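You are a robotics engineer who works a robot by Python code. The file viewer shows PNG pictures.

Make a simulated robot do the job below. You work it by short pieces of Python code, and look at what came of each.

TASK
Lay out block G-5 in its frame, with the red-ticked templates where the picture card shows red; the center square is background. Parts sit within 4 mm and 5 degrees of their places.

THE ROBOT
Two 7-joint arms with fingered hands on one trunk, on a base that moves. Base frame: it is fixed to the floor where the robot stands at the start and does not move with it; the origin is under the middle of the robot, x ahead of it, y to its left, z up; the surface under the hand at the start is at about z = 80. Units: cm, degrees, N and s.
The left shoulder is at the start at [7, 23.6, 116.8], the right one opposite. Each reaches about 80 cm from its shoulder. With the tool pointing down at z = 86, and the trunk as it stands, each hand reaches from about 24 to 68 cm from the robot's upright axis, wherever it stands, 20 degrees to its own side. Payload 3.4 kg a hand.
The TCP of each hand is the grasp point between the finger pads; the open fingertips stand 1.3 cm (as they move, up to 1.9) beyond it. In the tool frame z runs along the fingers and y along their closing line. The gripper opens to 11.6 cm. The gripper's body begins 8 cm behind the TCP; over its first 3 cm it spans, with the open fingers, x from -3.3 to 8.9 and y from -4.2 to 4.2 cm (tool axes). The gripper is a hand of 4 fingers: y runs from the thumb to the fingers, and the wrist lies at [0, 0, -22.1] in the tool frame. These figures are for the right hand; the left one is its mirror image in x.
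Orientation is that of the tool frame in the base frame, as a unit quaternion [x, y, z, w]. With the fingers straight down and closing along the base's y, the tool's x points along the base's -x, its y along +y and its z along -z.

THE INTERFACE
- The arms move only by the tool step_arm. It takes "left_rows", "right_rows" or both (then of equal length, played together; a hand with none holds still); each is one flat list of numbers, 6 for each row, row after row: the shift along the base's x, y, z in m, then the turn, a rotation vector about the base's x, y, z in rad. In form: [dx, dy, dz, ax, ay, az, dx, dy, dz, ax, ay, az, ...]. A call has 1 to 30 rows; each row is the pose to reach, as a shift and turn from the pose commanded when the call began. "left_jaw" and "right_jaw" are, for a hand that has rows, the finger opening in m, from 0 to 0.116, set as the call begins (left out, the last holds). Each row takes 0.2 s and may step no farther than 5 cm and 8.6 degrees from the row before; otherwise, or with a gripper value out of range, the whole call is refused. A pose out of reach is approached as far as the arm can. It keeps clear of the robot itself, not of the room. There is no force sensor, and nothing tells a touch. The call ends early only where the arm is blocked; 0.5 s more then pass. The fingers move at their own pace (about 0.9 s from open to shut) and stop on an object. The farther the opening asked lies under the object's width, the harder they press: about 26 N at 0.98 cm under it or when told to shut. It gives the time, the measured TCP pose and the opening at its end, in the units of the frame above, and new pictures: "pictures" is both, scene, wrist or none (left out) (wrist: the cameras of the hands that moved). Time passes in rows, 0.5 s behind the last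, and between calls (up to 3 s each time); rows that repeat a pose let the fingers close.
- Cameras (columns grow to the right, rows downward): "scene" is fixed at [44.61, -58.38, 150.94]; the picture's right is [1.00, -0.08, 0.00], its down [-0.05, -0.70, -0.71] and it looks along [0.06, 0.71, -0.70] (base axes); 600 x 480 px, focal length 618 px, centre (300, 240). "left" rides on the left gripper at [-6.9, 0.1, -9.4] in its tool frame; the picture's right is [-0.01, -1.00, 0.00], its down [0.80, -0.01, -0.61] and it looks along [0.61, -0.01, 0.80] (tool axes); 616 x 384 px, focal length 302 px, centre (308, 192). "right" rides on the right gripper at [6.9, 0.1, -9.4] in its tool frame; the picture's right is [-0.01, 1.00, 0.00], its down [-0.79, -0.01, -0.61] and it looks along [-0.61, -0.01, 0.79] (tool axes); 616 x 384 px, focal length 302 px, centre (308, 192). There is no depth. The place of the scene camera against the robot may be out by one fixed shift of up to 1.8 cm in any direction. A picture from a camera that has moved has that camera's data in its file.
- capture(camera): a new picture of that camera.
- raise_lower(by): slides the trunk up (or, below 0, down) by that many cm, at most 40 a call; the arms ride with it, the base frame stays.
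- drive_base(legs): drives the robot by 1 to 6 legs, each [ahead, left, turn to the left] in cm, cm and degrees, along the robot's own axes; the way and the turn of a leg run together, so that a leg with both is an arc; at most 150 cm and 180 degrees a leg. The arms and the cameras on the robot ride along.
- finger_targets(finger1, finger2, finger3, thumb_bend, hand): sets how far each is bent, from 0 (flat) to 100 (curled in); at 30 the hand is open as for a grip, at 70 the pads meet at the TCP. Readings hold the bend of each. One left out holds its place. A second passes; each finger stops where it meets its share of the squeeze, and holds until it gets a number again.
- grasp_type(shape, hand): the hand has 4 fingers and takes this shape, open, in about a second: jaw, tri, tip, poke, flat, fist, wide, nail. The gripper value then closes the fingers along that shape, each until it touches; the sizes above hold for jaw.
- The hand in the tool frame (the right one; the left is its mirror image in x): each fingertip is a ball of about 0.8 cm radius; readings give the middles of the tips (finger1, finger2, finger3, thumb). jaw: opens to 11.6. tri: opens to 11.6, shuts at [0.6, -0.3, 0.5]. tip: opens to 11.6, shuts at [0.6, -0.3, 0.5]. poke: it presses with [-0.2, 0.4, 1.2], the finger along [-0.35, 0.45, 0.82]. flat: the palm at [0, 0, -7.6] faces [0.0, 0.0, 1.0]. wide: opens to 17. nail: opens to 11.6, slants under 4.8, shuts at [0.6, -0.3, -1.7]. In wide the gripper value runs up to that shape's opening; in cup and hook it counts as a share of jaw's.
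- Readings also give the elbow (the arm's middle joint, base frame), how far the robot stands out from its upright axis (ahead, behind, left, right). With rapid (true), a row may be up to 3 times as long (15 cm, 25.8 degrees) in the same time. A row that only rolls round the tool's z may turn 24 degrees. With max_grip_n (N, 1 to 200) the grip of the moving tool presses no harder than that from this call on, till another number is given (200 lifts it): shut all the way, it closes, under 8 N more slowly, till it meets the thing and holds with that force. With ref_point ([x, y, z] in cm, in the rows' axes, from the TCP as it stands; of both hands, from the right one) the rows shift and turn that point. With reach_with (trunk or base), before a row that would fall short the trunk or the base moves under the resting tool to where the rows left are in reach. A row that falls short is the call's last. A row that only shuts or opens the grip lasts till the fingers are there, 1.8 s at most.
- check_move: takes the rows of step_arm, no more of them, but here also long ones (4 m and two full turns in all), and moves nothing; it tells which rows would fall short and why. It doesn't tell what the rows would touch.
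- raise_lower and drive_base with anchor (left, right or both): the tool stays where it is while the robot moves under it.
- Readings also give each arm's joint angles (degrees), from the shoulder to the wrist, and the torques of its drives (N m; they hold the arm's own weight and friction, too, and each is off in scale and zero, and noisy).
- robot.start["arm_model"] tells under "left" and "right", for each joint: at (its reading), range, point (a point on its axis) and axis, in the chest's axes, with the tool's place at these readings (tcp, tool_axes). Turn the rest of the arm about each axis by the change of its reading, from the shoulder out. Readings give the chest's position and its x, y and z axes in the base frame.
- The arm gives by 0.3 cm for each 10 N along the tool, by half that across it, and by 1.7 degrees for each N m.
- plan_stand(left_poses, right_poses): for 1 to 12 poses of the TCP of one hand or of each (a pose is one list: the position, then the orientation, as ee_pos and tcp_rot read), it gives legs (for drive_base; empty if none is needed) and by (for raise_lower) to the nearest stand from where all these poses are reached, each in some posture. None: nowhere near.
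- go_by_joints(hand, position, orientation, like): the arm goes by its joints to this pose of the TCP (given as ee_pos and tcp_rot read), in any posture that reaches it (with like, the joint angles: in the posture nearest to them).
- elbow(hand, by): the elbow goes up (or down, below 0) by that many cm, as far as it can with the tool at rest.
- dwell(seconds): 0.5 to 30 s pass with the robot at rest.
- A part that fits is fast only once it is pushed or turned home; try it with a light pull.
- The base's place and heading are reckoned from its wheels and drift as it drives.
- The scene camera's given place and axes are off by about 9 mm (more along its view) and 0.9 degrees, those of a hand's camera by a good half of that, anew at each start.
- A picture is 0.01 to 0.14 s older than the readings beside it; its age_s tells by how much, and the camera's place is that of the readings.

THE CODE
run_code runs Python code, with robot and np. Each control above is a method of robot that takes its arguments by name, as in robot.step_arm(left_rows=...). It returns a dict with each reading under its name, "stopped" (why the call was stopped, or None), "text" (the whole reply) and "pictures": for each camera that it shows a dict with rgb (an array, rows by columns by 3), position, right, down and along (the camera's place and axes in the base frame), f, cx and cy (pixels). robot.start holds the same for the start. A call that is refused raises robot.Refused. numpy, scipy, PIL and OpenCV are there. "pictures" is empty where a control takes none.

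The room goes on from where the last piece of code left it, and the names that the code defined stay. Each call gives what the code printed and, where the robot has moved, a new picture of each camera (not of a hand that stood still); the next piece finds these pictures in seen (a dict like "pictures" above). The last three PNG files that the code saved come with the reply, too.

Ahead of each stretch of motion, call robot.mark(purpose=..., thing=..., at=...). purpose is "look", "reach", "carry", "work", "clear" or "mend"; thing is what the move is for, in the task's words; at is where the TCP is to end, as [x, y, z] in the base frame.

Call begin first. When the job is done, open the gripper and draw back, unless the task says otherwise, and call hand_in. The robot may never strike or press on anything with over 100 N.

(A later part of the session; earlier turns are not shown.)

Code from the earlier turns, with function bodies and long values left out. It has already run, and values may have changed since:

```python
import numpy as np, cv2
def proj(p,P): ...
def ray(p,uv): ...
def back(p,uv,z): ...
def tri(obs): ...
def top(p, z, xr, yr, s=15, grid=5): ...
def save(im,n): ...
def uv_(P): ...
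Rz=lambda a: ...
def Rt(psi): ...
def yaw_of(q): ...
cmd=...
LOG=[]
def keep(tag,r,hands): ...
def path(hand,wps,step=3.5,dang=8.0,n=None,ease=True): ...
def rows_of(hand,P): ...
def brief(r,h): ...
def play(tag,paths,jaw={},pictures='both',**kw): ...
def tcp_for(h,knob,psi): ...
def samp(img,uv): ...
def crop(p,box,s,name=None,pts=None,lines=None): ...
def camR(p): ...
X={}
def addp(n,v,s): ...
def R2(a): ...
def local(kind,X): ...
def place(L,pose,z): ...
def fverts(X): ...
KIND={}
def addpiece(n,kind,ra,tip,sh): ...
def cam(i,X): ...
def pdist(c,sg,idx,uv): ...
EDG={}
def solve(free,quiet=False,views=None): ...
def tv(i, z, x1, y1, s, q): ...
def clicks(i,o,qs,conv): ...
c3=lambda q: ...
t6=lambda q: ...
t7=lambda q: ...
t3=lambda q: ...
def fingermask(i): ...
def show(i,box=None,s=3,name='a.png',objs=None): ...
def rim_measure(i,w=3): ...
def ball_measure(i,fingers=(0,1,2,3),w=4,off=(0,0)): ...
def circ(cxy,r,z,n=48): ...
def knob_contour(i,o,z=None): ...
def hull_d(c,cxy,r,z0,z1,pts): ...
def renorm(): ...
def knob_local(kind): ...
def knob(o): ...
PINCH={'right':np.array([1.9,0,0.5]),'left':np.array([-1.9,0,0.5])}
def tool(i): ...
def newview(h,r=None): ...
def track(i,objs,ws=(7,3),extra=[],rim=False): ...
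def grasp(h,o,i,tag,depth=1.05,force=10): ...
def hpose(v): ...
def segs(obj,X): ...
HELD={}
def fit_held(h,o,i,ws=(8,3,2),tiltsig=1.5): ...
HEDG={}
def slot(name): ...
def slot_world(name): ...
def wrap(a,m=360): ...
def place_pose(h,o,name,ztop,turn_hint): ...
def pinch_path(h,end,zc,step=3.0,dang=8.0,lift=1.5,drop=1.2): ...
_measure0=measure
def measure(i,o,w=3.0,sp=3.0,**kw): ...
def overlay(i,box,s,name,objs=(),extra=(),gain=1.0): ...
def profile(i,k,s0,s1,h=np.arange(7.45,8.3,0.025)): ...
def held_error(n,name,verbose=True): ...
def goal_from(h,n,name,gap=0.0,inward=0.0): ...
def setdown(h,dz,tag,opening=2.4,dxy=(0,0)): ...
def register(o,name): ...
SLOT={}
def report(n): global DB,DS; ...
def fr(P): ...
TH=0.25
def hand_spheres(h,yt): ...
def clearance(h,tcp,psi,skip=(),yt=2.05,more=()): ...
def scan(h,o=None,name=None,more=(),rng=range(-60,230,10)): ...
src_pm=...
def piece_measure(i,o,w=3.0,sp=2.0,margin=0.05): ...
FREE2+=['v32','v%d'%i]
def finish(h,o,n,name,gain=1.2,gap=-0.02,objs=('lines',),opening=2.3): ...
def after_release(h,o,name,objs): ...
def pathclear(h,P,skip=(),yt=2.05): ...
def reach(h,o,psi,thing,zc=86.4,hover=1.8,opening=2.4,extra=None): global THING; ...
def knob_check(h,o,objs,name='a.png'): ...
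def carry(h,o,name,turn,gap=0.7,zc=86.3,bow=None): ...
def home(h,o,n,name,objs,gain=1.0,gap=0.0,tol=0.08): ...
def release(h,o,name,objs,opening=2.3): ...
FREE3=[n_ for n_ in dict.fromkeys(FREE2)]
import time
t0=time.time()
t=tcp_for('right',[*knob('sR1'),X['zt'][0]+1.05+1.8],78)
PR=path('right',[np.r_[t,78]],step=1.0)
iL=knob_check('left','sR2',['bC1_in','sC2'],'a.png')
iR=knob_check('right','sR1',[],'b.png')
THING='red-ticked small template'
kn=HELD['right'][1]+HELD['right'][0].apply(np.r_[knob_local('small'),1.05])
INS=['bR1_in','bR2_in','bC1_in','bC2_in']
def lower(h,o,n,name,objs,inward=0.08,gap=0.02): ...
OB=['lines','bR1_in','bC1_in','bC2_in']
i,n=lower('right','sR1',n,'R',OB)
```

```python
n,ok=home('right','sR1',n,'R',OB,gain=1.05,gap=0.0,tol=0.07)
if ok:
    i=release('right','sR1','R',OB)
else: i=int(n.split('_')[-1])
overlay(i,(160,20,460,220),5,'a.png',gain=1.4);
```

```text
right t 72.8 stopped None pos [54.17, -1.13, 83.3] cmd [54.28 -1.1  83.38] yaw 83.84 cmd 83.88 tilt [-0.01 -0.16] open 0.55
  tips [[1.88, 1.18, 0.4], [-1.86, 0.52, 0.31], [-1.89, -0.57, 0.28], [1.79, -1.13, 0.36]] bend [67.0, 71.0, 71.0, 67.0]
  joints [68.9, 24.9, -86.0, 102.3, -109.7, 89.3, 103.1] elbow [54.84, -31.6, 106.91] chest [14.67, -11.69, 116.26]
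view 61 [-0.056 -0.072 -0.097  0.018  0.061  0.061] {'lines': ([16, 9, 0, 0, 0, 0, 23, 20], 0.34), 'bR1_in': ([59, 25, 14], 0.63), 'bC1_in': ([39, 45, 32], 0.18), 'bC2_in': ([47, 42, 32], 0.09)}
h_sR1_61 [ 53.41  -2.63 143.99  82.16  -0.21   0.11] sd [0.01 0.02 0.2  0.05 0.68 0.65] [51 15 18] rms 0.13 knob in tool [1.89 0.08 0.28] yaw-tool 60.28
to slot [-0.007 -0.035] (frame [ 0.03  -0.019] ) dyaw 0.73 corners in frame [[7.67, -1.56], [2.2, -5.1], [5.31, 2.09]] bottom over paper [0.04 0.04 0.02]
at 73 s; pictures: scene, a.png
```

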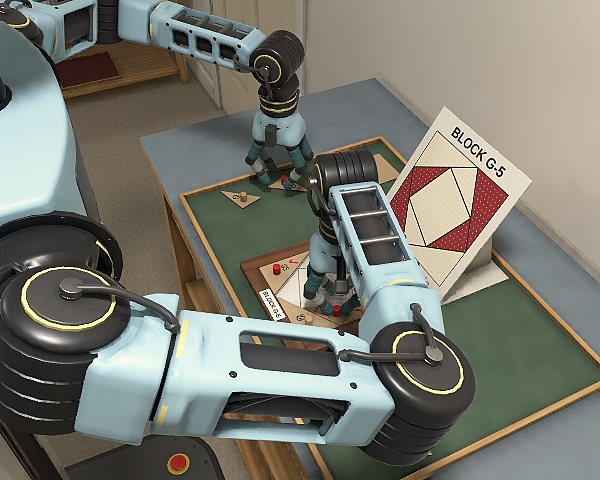

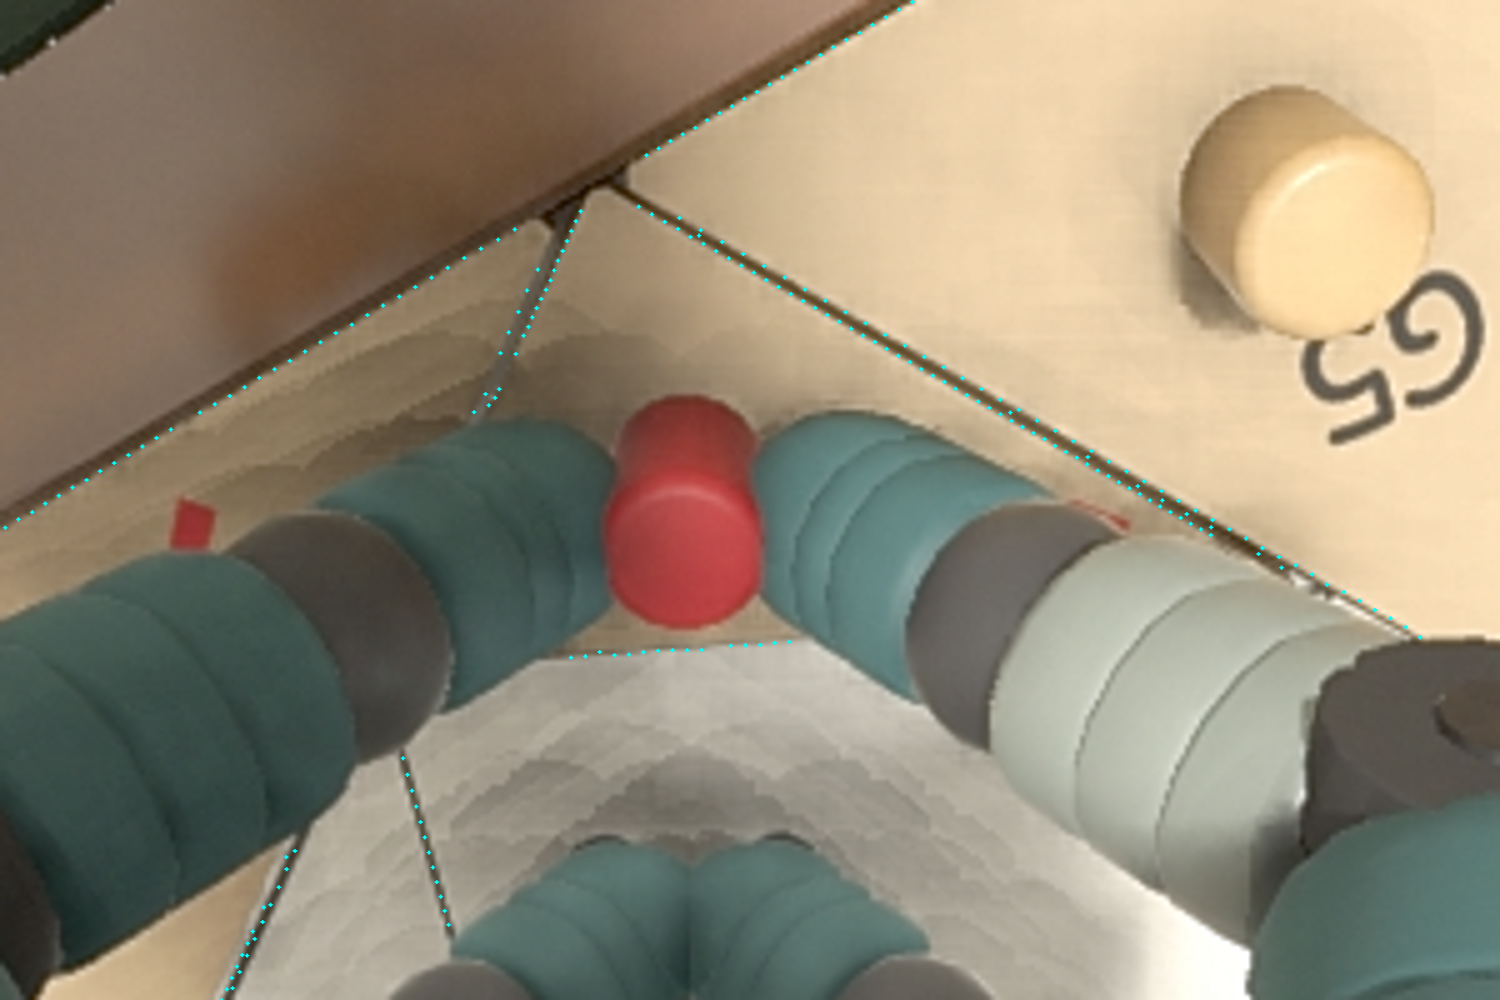

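```python
g=goal_from('right',n,'R',0.02); play('trimR',{'right':np.array([g])},pictures=None)
i=release('right','sR1','R',OB)
def pocket():
    C,M,I=fverts(X); out={}
    for m,s in SLOT.items():
        if s in 'TRBL':
            k='TRBL'.index(s); A,B=I[k],I[k-1]; d=(B-A)/np.linalg.norm(B-A); nn=np.array([-d[1],d[0]]); nn*=np.sign(nn@A)
            Vv=fr(segs(m,X)[:,0])[1:,:2]; out[s]=((Vv-A)@nn).round(3)
    print('pocket edges beyond the printed line (tip end, short end)',out)
pocket(); overlay(i,(160,20,460,220),4,'a.png',gain=1.4);
```

```text
right t 73.5 stopped None pos [54.32, -1.16, 83.42] cmd [54.25 -1.13 83.37] yaw 84.57 cmd 84.61 tilt [-0.24  0.09] open 0.55
  tips [[1.88, 1.18, 0.4], [-1.86, 0.52, 0.31], [-1.89, -0.57, 0.28], [1.78, -1.0, 0.37]] bend [67.0, 71.0, 71.0, 67.0]
  joints [68.9, 25.3, -85.9, 102.5, -109.6, 89.1, 102.2] elbow [55.06, -32.12, 107.16] chest [14.64, -11.66, 116.26]
right t 75.0 stopped None pos [54.18, -1.26, 83.48] cmd [54.25 -1.13 83.37] yaw 84.65 cmd 84.61 tilt [-0.32  0.18] open 2.58
  tips [[1.89, 2.54, 0.42], [-1.89, 2.0, 0.5], [-1.88, -2.04, 0.48], [1.8, -1.87, 0.39]] bend [58.0, 62.0, 62.0, 62.0]
  joints [68.9, 25.4, -85.9, 102.7, -109.7, 89.0, 102.2] elbow [54.81, -32.25, 107.06] chest [14.68, -11.72, 116.26]
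view 63 [-0.046 -0.008 -0.071  0.04   0.007  0.025] {'lines': ([0, 0, 9, 0, 0, 14, 33, 18], 0.3), 'bR1_in': ([54, 20, 17], 0.54), 'bC1_in': ([46, 52, 31], 0.19), 'bC2_in': ([44, 15, 36], 0.07)}
sR1_in R off nominal (frame axes) [0.132 0.004] deg -1.22 [[7.71, -1.57], [2.21, -5.06], [5.38, 2.1]]
rms 0.47642935421945526
h_sR1_63 [ 53.44  -2.63 143.96  82.03   0.04   0.27] sd [0.01 0.02 0.32 0.06 0.92 0.66] [29 32 20] rms 0.20 knob in tool [1.76 0.09 0.38] yaw-tool 59.37
zin [82.153]
pocket edges beyond the printed line (tip end, short end) {'TR': array([-2.262,  3.753]), 'BL': array([-2.239,  3.761]), 'R': array([0.027, 0.199])}
at 75 s; pictures: scene, right, a.png
```

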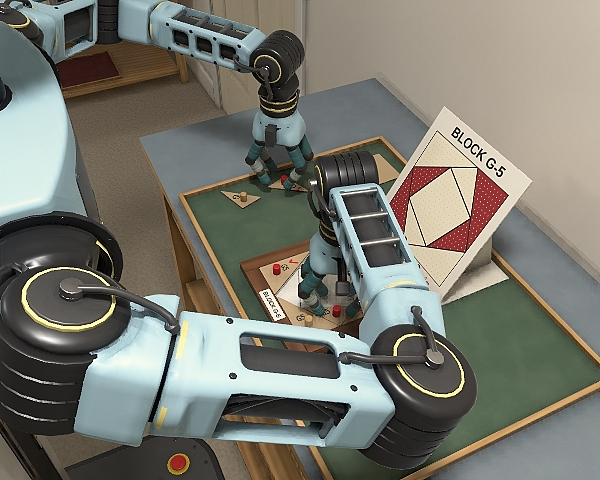

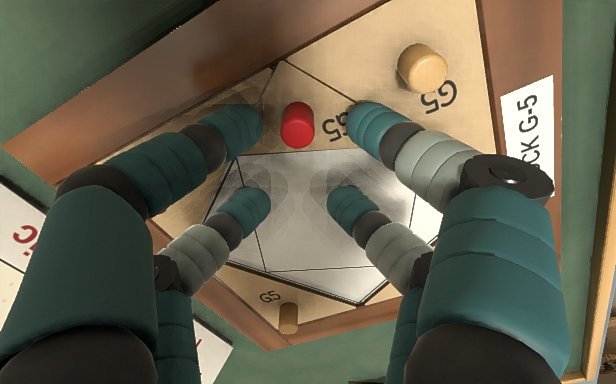

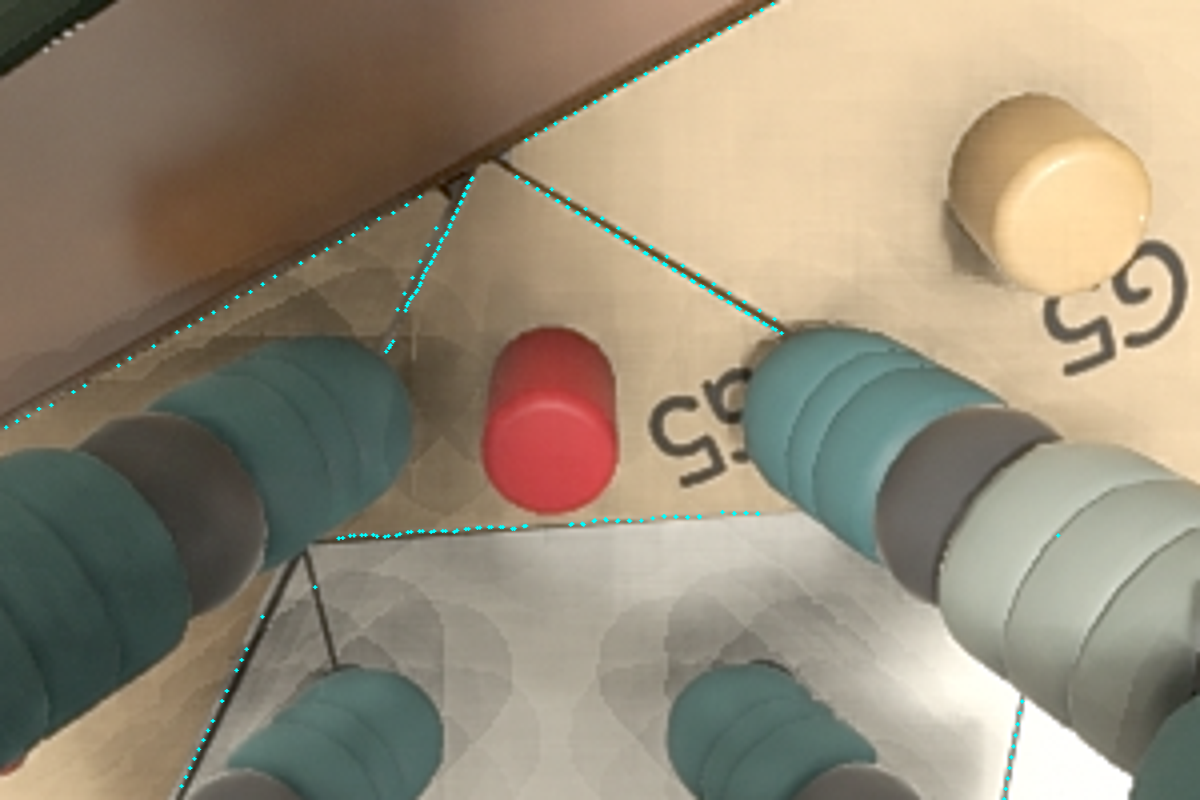

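```python
def pocket():
    C,M,I=fverts(X); out={}
    for m,s in SLOT.items():
        if s in ('T','R','B','L'):
            k='TRBL'.index(s); A,B=I[k],I[k-1]; d=(B-A)/np.linalg.norm(B-A); nn=np.array([-d[1],d[0]]); nn*=np.sign(nn@A)
            Vv=fr(segs(m,X)[:,0])[1:,:2]; out[s]=((Vv-A)@nn).round(3)
    print('pocket edges beyond the printed line (tip end, short end)',out)
robot.mark(purpose='reach',thing=THING,at=[float(x) for x in (cmd['left'][0]-[0,0,1.9]).round(1)])
r=grasp('left','sR2',iL,'gripS2',depth=1.1)
i=newview('left'); n=fit_held('left','sR2',i); print(tool(i)[0],X['sR2'])
kn=HELD['left'][1]+HELD['left'][0].apply(np.r_[knob_local('small'),1.05])
def both(hc,o,name,turn,hr,PRr,delay=1,gap=0.7):
    end=place_pose(hc,o,name,X['zp'][0]+TH+gap,turn); Pc=pinch_path(hc,end,86.3,step=2.6)
    Pc=np.vstack([np.tile(np.r_[cmd[hc][0],cmd[hc][1]],(delay,1)),Pc]) if delay else Pc
    N=max(len(Pc),len(PRr)); pad=lambda P:np.vstack([P]+[P[-1:]]*(N-len(P))); Pc,PRr=pad(Pc),pad(PRr)
    gapmin=min(np.linalg.norm(a[:2]-b[:2]) for a,b in zip(Pc,PRr))
    pc,pr=pathclear(hc,Pc,skip=(o,),yt=1.3),pathclear(hr,PRr)
    txt=robot.check_move(**{hc+'_rows':rows_of(hc,Pc),hr+'_rows':rows_of(hr,PRr)})['text']; print(N,end,'hands apart %.1f'%gapmin,pc,pr,txt.split('\n')[0])
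    if not txt.startswith('every row') or gapmin<17 or pc.get('card',9)<0.8 or pr.get('card',9)<0.8: print(txt); return None
    robot.mark(purpose='carry',thing=THING,at=[float(x) for x in (end[:3]-[0,0,gap]).round(1)])
    return play('over_'+name,{hc:Pc,hr:PRr})
def hover_path(h,o,psi,hover=1.8): return pinch_path(h,np.r_[tcp_for(h,[*knob(o),X['zt'][0]+1.05+hover],psi),psi],86.4,lift=0.8)
if np.linalg.norm(kn-PINCH['left'])<0.45:
    r=both('left','sR2','L',12,'right',hover_path('right','sC1',55),delay=0)
    if r:
        iR=knob_check('right','sC1',[],'b.png')
        i=newview('left'); track(i,['lines']+INS,ws=(6,3,2)); n=fit_held('left','sR2',i); held_error(n,'L'); print(tool(i)[0])
        overlay(i,(60,0,616,330),3,'a.png',gain=1.4);
```

```text
shift [ 0.06  0.09 -1.92]
left t 76.0 stopped None pos [47.57, 26.97, 82.48] cmd [47.7  27.09 82.4 ] yaw 68.08 cmd 68.00 tilt [-0.03 -0.16] open 2.48
  tips [[-1.92, 1.97, 0.53], [1.79, 1.97, 0.37], [1.91, -1.98, 0.48], [-1.77, -1.98, 0.41]] bend [61.0, 62.0, 62.0, 61.0]
  joints [63.3, 58.7, -78.6, 106.8, -106.5, 82.9, 5.8] elbow [19.51, 38.31, 109.01] chest [14.66, -11.71, 116.26]
left t 77.5 stopped None pos [47.56, 26.97, 82.48] cmd [47.7  27.09 82.4 ] yaw 68.08 cmd 68.00 tilt [-0.03 -0.16] open 0.71
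  tips [[-1.92, 1.1, 0.36], [1.89, 0.6, 0.36], [1.83, -0.63, 0.32], [-1.81, -1.36, 0.37]] bend [69.0, 71.0, 71.0, 66.0]
  joints [63.3, 58.7, -78.6, 106.9, -106.5, 82.8, 5.8] elbow [19.51, 38.31, 109.01] chest [14.66, -11.71, 116.26]
h_sR2_65 [ 48.93  28.28 -49.68  81.01   0.15   0.02] sd [0.02 0.03 0.33 0.07 1.2  0.62] [59 16 20] rms 0.09 knob in tool [-1.89 -0.12  0.43] yaw-tool 242.28
[47.628 27.028 82.494] [ 48.838  28.309 -47.856]
15 [51.671  6.404 84.3   82.443] hands apart 21.5 {'frame': 0.8, 'tray': 2.0, 'bC1_in': 1.9} {'frame': 0.5, 'tray': 2.2, 'sC1': 1.2, 'bR1_in': 2.1, 'bC2_in': 1.2, 'sR1_in': 0.6} every row is in reach
left t 81.9 stopped None pos [51.66, 6.18, 84.51] cmd [51.67  6.4  84.3 ] yaw 82.62 cmd 82.44 tilt [-0.25 -0.07] open 0.71
  tips [[-1.92, 1.1, 0.36], [1.91, 0.62, 0.31], [1.86, -0.49, 0.41], [-1.81, -1.36, 0.37]] bend [69.0, 71.0, 71.0, 66.0]
  joints [66.6, 26.0, -81.7, 103.6, -110.9, 92.6, 48.2] elbow [32.1, 29.52, 106.24] chest [14.65, -11.94, 116.27]
right t 81.9 stopped None pos [51.76, -15.06, 84.22] cmd [ 51.89 -15.1   84.32] yaw 55.28 cmd 55.00 tilt [0.1  0.05] open 2.33
  tips [[1.92, 1.88, 0.41], [-1.89, 2.0, 0.5], [-1.88, -2.04, 0.48], [1.93, -2.08, 0.46]] bend [62.0, 62.0, 62.0, 62.0]
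  joints [62.4, 54.8, -82.2, 130.3, -111.8, 88.8, 129.6] elbow [51.59, -45.65, 108.02] chest [14.65, -11.94, 116.27]
view 67 [-0.006 -0.004 -0.022 -0.004 -0.057  0.085] {'sC1': ([24, 40, 35], 0.06)}
[ 51.864 -15.1    84.386] [ 51.893 -15.1    84.317] knob top in tool [ 1.881 -0.014  1.92 ]
view 68 [-0.166 -0.016 -0.114 -0.057 -0.045 -0.275] {'lines': ([0, 5, 10, 19, 19, 14, 3], 0.68), 'bR1_in': ([0, 0, 37], 0.09), 'bR2_in': ([51, 0, 10], 0.38), 'bC1_in': ([55, 37, 40], 0.27), 'bC2_in': ([19, 13, 26], 1.66)}
h_sR2_68 [ 52.52   7.72 -36.55  82.84   1.31   0.95] sd [0.01 0.03 0.35 0.08 1.19 0.81] [57  9 19] rms 0.24 knob in tool [-1.93 -0.1   0.27] yaw-tool 240.94
to slot [0.088 0.213] (frame [-0.167  0.159] ) dyaw 1.28 corners in frame [[-7.53, 1.44], [-2.02, 4.93], [-5.2, -2.23]] bottom over paper [0.79 0.61 0.75]
[51.615  6.134 84.18 ]
at 82 s; pictures: scene, right, left, b.png, a.png
```

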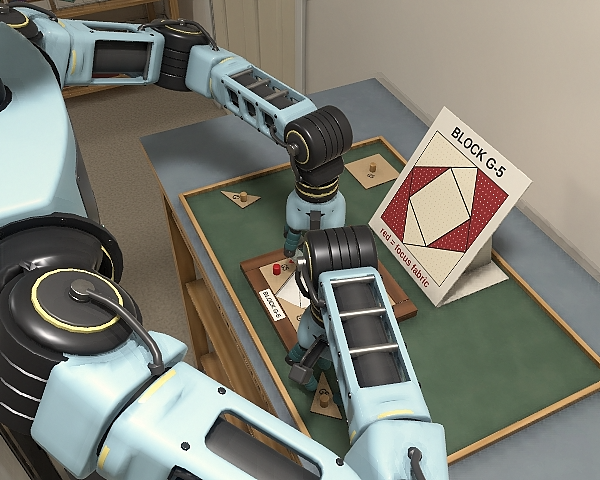

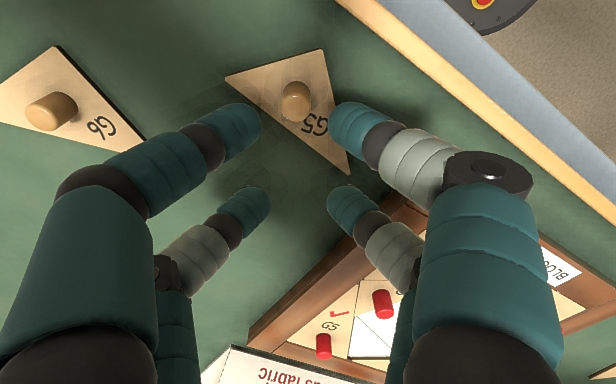

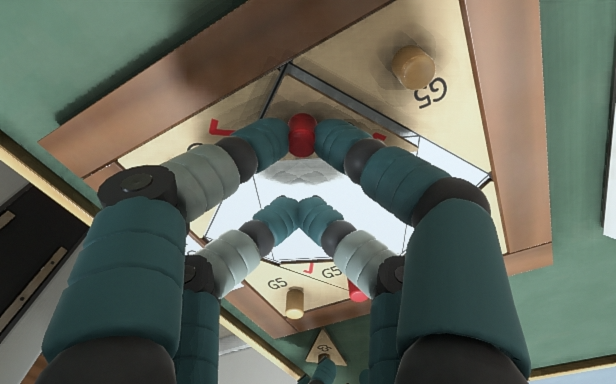

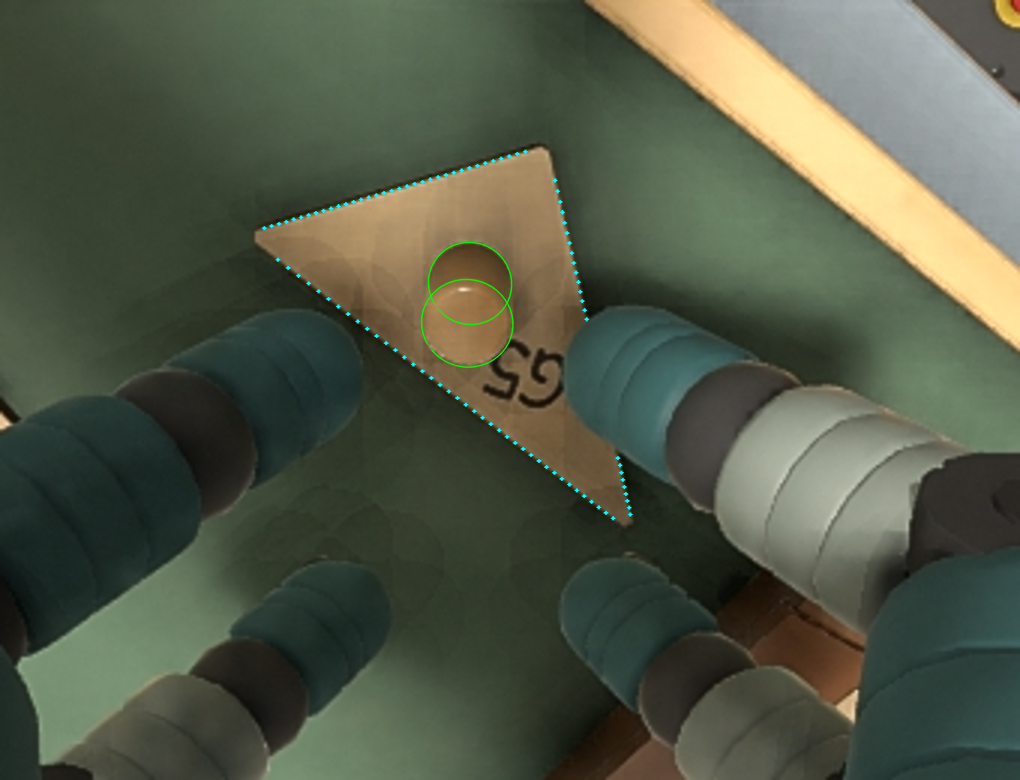

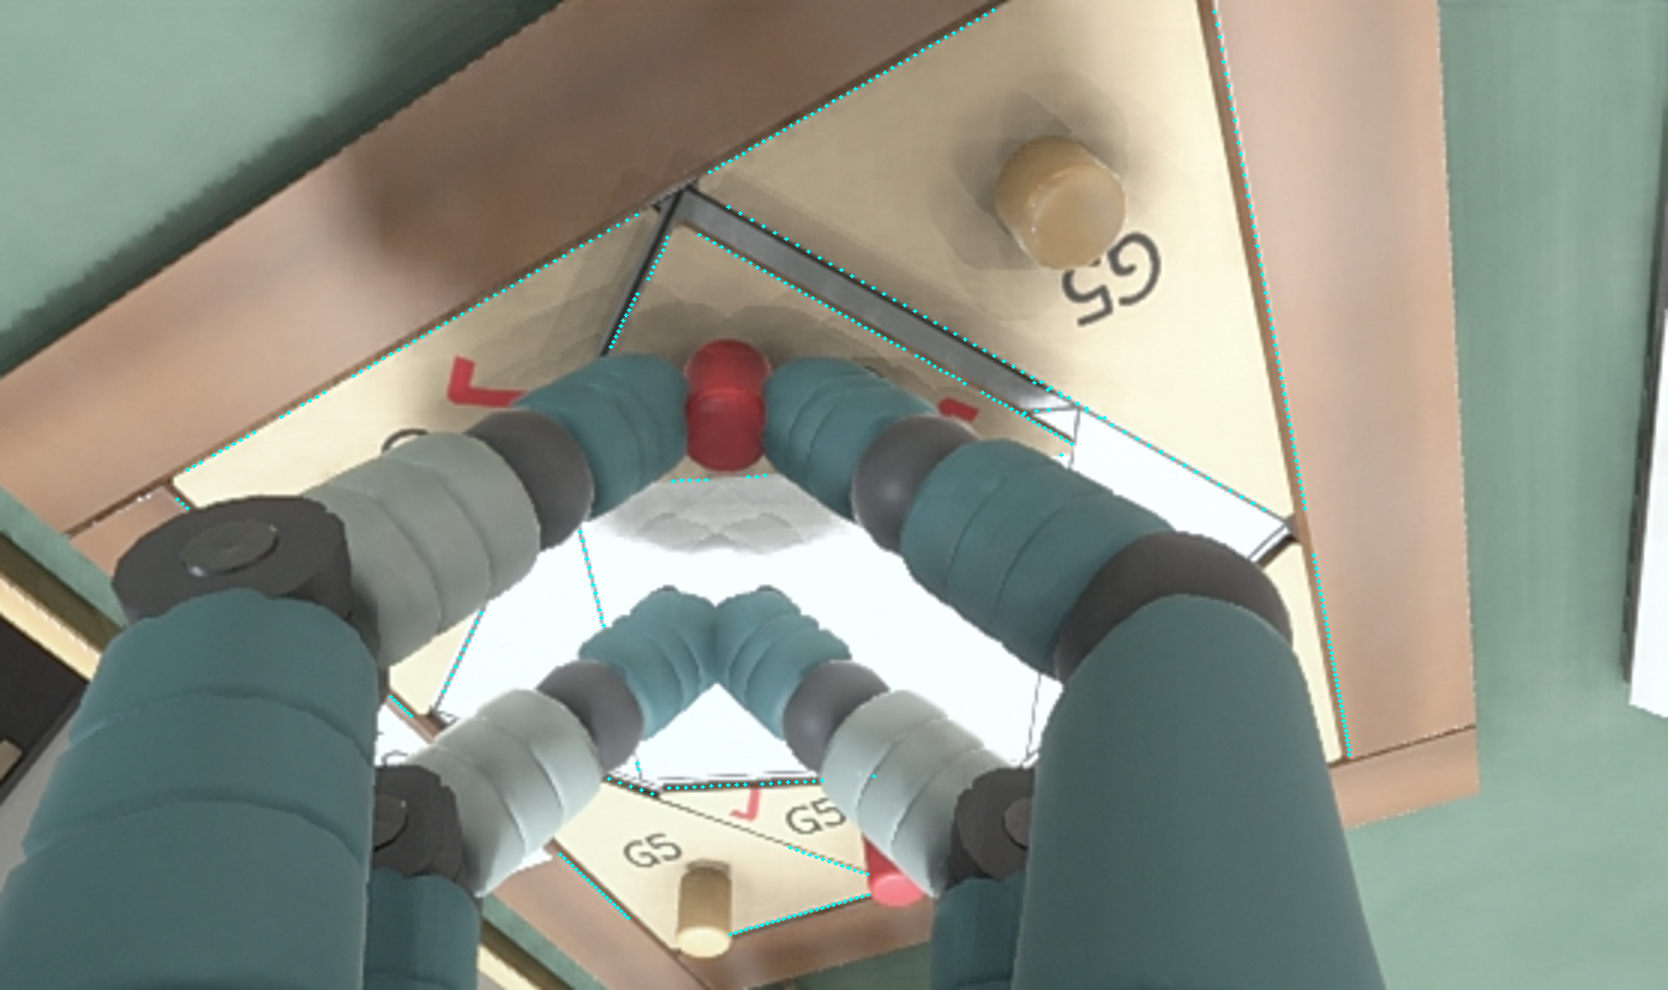

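```python
for j,pts in((68,[(470,120),(400,30),(330,100),(160,150),(270,295),(510,120),(478,60),(200,80),(480,195),(280,60)]),(57,[(450,100),(320,90),(130,150),(260,290),(520,40),(200,60),(300,160)])):
    print(j,[(p,LOG[j]['rgb'][p[1],p[0]].tolist()) for p in pts])
exec(src_pm.replace("lo=1.08 if LOG[i]['cam']!='left' else 1.025","lo,hi,gb=(1.02,1.33,1.14) if LOG[i]['cam']!='left' else (0.99,1.21,1.10)").replace("<1.5 and 1.14<","<hi and gb<"))
def free_lines():
    done=set(SLOT.values()); return [4+k for k in range(4) if 'TRBL'[(k+1)%4] not in done]
def track2(i,objs,ws=(6,3,2),hide=()):
    fl=[k for k in free_lines() if 'TRBL'[(k-3)%4] not in hide]
    for w in ws:
        for o in objs:
            if o=='lines': _measure0(i,o,w,3.0,which=fl)
            else: measure(i,o,w=w)
        solve(['v%d'%i],quiet=True,views=[i])
    c=cam(i,X); rep={}
    for o in objs:
        idx,uv=EDG[(i,o)]
        if len(idx):
            d=pdist(c,segs(o,X),idx,uv); rep[o]={int(k):(int((idx==k).sum()),round(float(d[idx==k].mean()),2)) for k in set(idx)}
    print('view',i,X['v%d'%i],rep)
i=68; X['v68'][:]=0
track2(i,['lines']+INS+['sR1_in'],hide=('L',)); n=fit_held('left','sR2',i,tiltsig=0.7); held_error(n,'L'); print(tool(i)[0])
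overlay(i,(60,0,616,330),3,'a.png',gain=1.0);
```

```text
68 [((470, 120), [250, 249, 217]), ((400, 30), [128, 111, 86]), ((330, 100), [135, 118, 95]), ((160, 150), [241, 234, 198]), ((270, 295), [239, 235, 203]), ((510, 120), [180, 151, 130]), ((478, 60), [202, 171, 150]), ((200, 80), [89, 64, 47]), ((480, 195), [64, 62, 58]), ((280, 60), [79, 58, 45])]
57 [((450, 100), [243, 208, 158]), ((320, 90), [167, 142, 106]), ((130, 150), [200, 168, 125]), ((260, 290), [127, 101, 69]), ((520, 40), [145, 106, 79]), ((200, 60), [101, 79, 64]), ((300, 160), [163, 157, 141])]
view 68 [ 0.154 -0.098 -0.093 -0.023  0.019 -0.002] {'lines': {5: (14, 0.25), 7: (13, 0.13)}, 'bR1_in': {2: (37, 0.0)}, 'bR2_in': {0: (60, 0.29), 2: (12, 0.08)}, 'bC1_in': {0: (55, 0.0), 1: (60, -0.02), 2: (41, -0.34)}, 'bC2_in': {0: (27, -0.12), 1: (23, 0.4), 2: (25, 0.03)}, 'sR1_in': {0: (27, 0.28), 1: (10, 0.05)}}
h_sR2_68 [ 52.56   7.8  -36.61  83.15   1.93   0.99] sd [0.01 0.02 0.22 0.05 0.66 0.56] [57  9 18] rms 0.24 knob in tool [-1.93 -0.11  0.24] yaw-tool 240.86
to slot [0.051 0.133] (frame [-0.106  0.096] ) dyaw 1.34 corners in frame [[-7.59, 1.5], [-2.08, 4.99], [-5.27, -2.17]] bottom over paper [1.12 0.9  1.05]
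[51.649  6.198 84.454]
at 82 s; pictures: a.png
```

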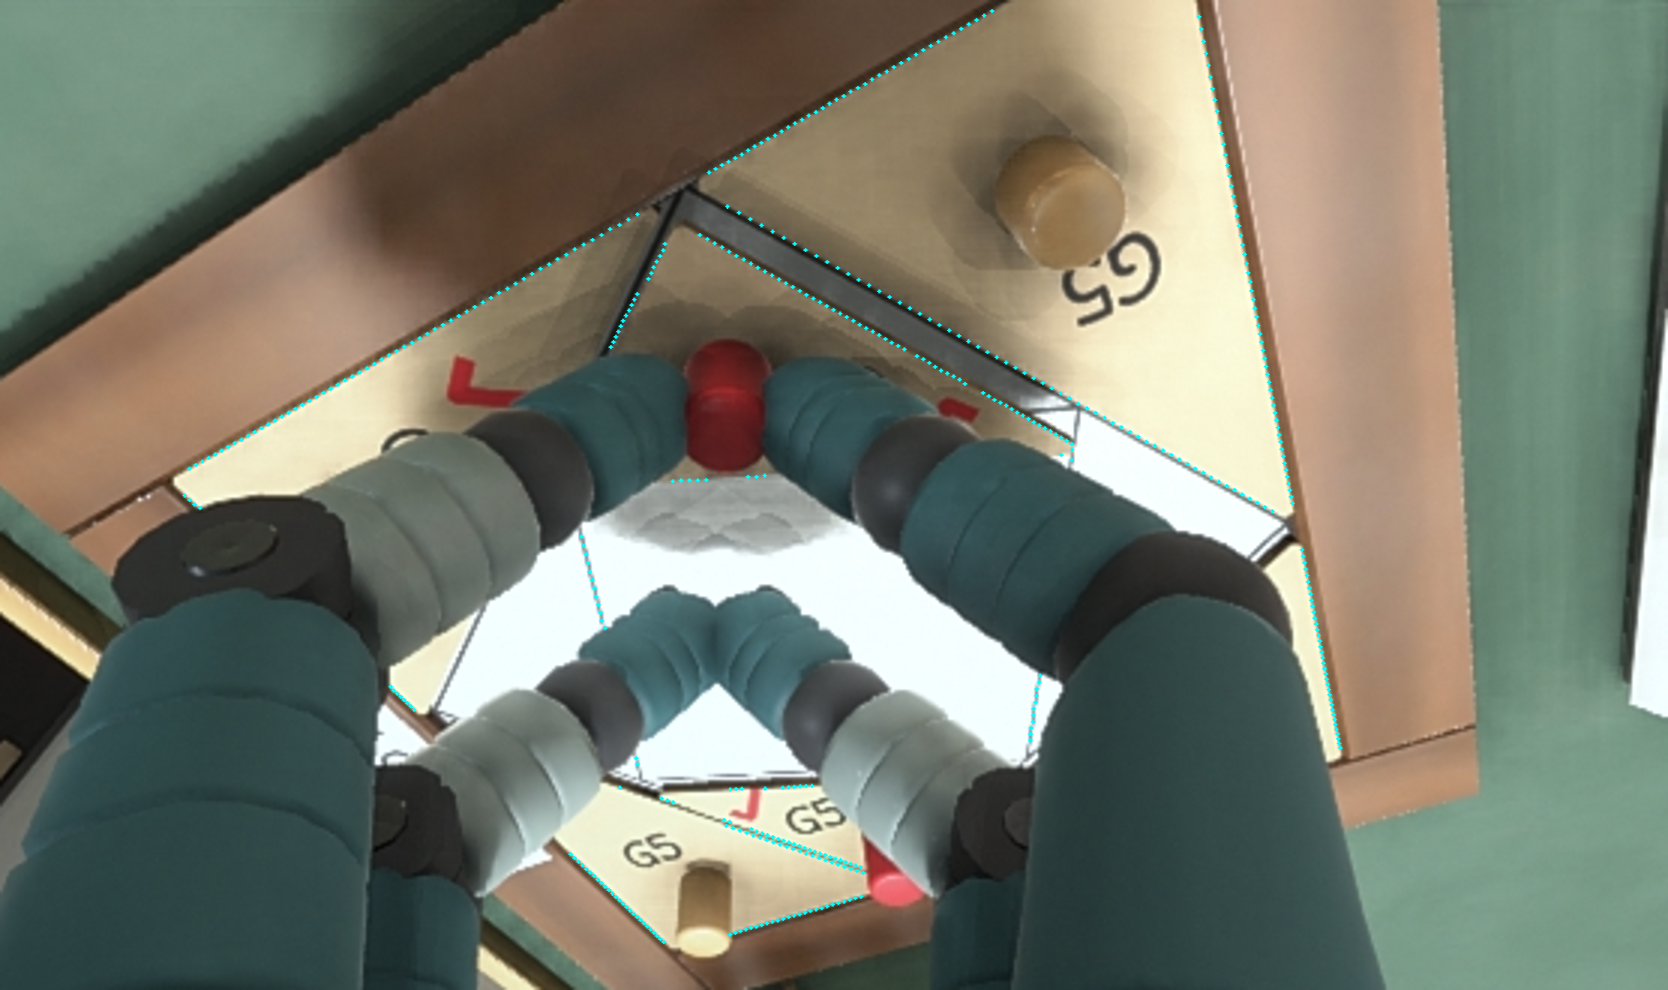

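```python
box=(255,60,435,175)
a=overlay(65,box,7,None,gain=1.5); b=overlay(68,box,7,None,gain=1.5); save(np.vstack([a,b]),'a.png')
c65=cam(65,X); idx,uv=HEDG[(68,'h_sR2_68')]; d=pdist(c65,segs('h_sR2_65',X),idx,uv)
for k in range(3): print(k,d[idx==k].round(1))
```

```text
0 [0.  0.  0.1 0.1 0.3 0.4 0.2 0.3 0.4 0.4 0.4 0.5 0.6 0.5 0.6 0.7 0.7 0.7 0.8 0.8 0.9 0.8 0.9 1.  1.1 1.  1.  1.2 1.2 1.2 1.2 1.2 1.1 1.2 1.5 1.6 1.5 1.3 1.3
 1.7 1.5 1.6 1.8 1.6 1.6 1.8 1.9 1.8 1.9 2.1 2.1 2.1 2.1 2.2 2.3 2.3 2.5]
1 [-1.7 -0.5 -0.7 -0.5 -0.3 -0.3 -0.   0.2  0.1]
2 [-1.5 -1.4 -1.4 -1.4 -1.5 -1.6 -1.4 -1.2 -1.2 -1.2 -1.1  0.1  0.1 -0.   0.   0.3  0.4  0. ]
at 82 s; pictures: a.png
```

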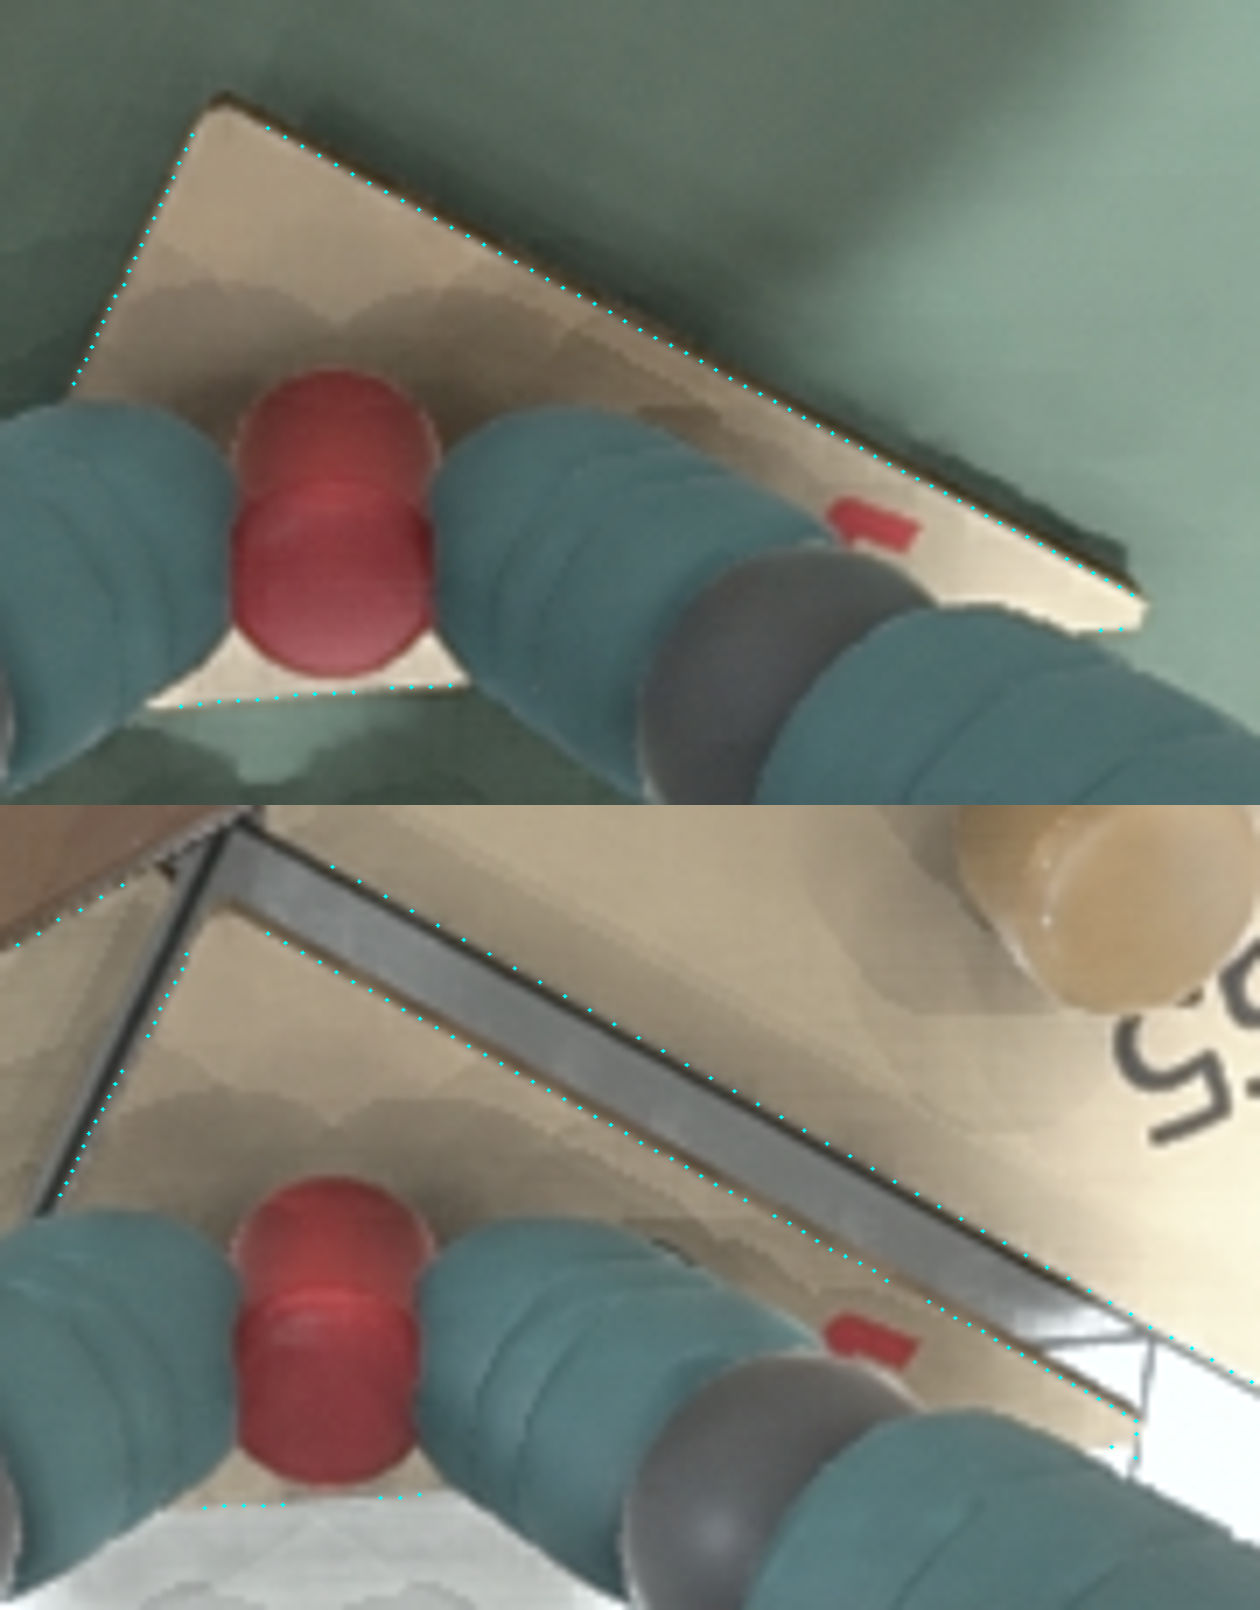

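```python
def fit_held(h,o,i,ws=(6,3,2),tiltsig=0.4,zsig=0.04,keep=False):
    n='h_%s_%d'%(o,i); KIND[n]=KIND[o]; tp,tR=tool(i)
    if h in HELD: R=tR*HELD[h][0]; t=tp+tR.apply(HELD[h][1])
    else: R=Rz(X[o][2]); t=np.r_[X[o][:2],X['zt'][0]]
    ex=R.apply([1,0,0]); yaw=np.degrees(np.arctan2(ex[1],ex[0])); rv=(R*Rz(-yaw)).as_rotvec(degrees=True)
    addp(n,[t[0],t[1],yaw,t[2],rv[0],rv[1]],[1,1,10,zsig,tiltsig,tiltsig])
    for w in ws:
        measure(i,n,w=w,sp=2.0); res=solve([n],quiet=True,views=[i])
    idx,uv=EDG[(i,n)]; d=pdist(cam(i,X),segs(n,X),idx,uv); m=np.abs(d)<0.6
    if m.sum()>20: EDG[(i,n)]=(idx[m],uv[m]); solve([n],quiet=True,views=[i])
    R,t=hpose(X[n]); HELD[h]=(tR.inv()*R,tR.inv().apply(t-tp))
    kn=HELD[h][1]+HELD[h][0].apply(np.r_[knob_local(KIND[o]),1.05]); idx,uv=EDG[(i,n)]
    print(n,X[n].round(2),np.bincount(idx),'rms %.2f'%np.sqrt(np.mean(pdist(cam(i,X),segs(n,X),idx,uv)**2)),'knob in tool',kn.round(2),'yaw-tool %.2f'%((X[n][2]-yaw_of(tR.as_quat()))%360))
    HEDG[(i,n)]=EDG.pop((i,n)); return n
HELD.pop('left'); fit_held('left','sR2',65,ws=(8,3,2),tiltsig=0.1,zsig=0.01); n=fit_held('left','sR2',68,tiltsig=0.25,zsig=0.02); held_error(n,'L')
def lower(h,o,n,name,objs,inward=0.06,gap=0.03):
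    P=np.array([goal_from(h,n,name,0.45,inward),goal_from(h,n,name,0.12,inward),goal_from(h,n,name,gap,inward)])
    play('set'+name,{h:P})
    i=newview(h); track2(i,list(objs),ws=(5,2.5,2),hide=(name,)); n=fit_held(h,o,i); held_error(n,name); return i,n
OB=['lines']+INS
i,n=lower('left','sR2',n,'L',OB,inward=0.04)
overlay(i,(200,30,460,220),6,'a.png',gain=1.4);
```

```text
h_sR2_65 [ 48.92  28.27 -49.62  80.97  -0.02   0.01] [60 14 20] rms 0.12 knob in tool [-1.88 -0.12  0.47] yaw-tool 242.34
h_sR2_68 [ 52.54   7.73 -36.03  82.95   0.06   0.13] [56 10 11] rms 0.24 knob in tool [-1.89 -0.08  0.45] yaw-tool 241.45
to slot [0.073 0.207] (frame [-0.167  0.142] ) dyaw 0.75 corners in frame [[-7.53, 1.44], [-2.06, 4.98], [-5.18, -2.22]] bottom over paper [0.83 0.82 0.83]
left t 82.8 stopped None pos [51.62, 6.46, 83.63] cmd [51.78  6.55 83.5 ] yaw 83.03 cmd 83.20 tilt [-0.16  0.01] open 0.71
  tips [[-1.92, 1.1, 0.36], [1.91, 0.62, 0.31], [1.86, -0.49, 0.41], [-1.81, -1.36, 0.37]] bend [69.0, 71.0, 71.0, 66.0]
  joints [65.9, 26.1, -82.3, 102.9, -111.7, 91.6, 48.0] elbow [31.98, 29.56, 105.81] chest [14.64, -11.94, 116.27]
view 70 [ 0.154 -0.142 -0.037  0.008 -0.031  0.017] {'lines': {5: (17, 0.08), 7: (4, 0.19)}, 'bR1_in': {2: (37, 0.03)}, 'bR2_in': {0: (60, 0.26), 1: (19, -0.96), 2: (7, 0.14)}, 'bC1_in': {0: (58, 0.0), 1: (60, -0.02), 2: (49, -0.36)}, 'bC2_in': {0: (29, -0.06), 1: (22, 0.42), 2: (26, 0.19)}}
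h_sR2_70 [ 52.62   7.9  -35.48  82.12   0.17  -0.02] [60  9 19] rms 0.12 knob in tool [-1.86 -0.11  0.47] yaw-tool 241.50
to slot [-0.008  0.038] (frame [-0.038  0.006] ) dyaw 0.20 corners in frame [[-7.67, 1.55], [-2.22, 5.14], [-5.27, -2.08]] bottom over paper [-0.   -0.01 -0.01]
at 83 s; pictures: scene, left, a.png
```

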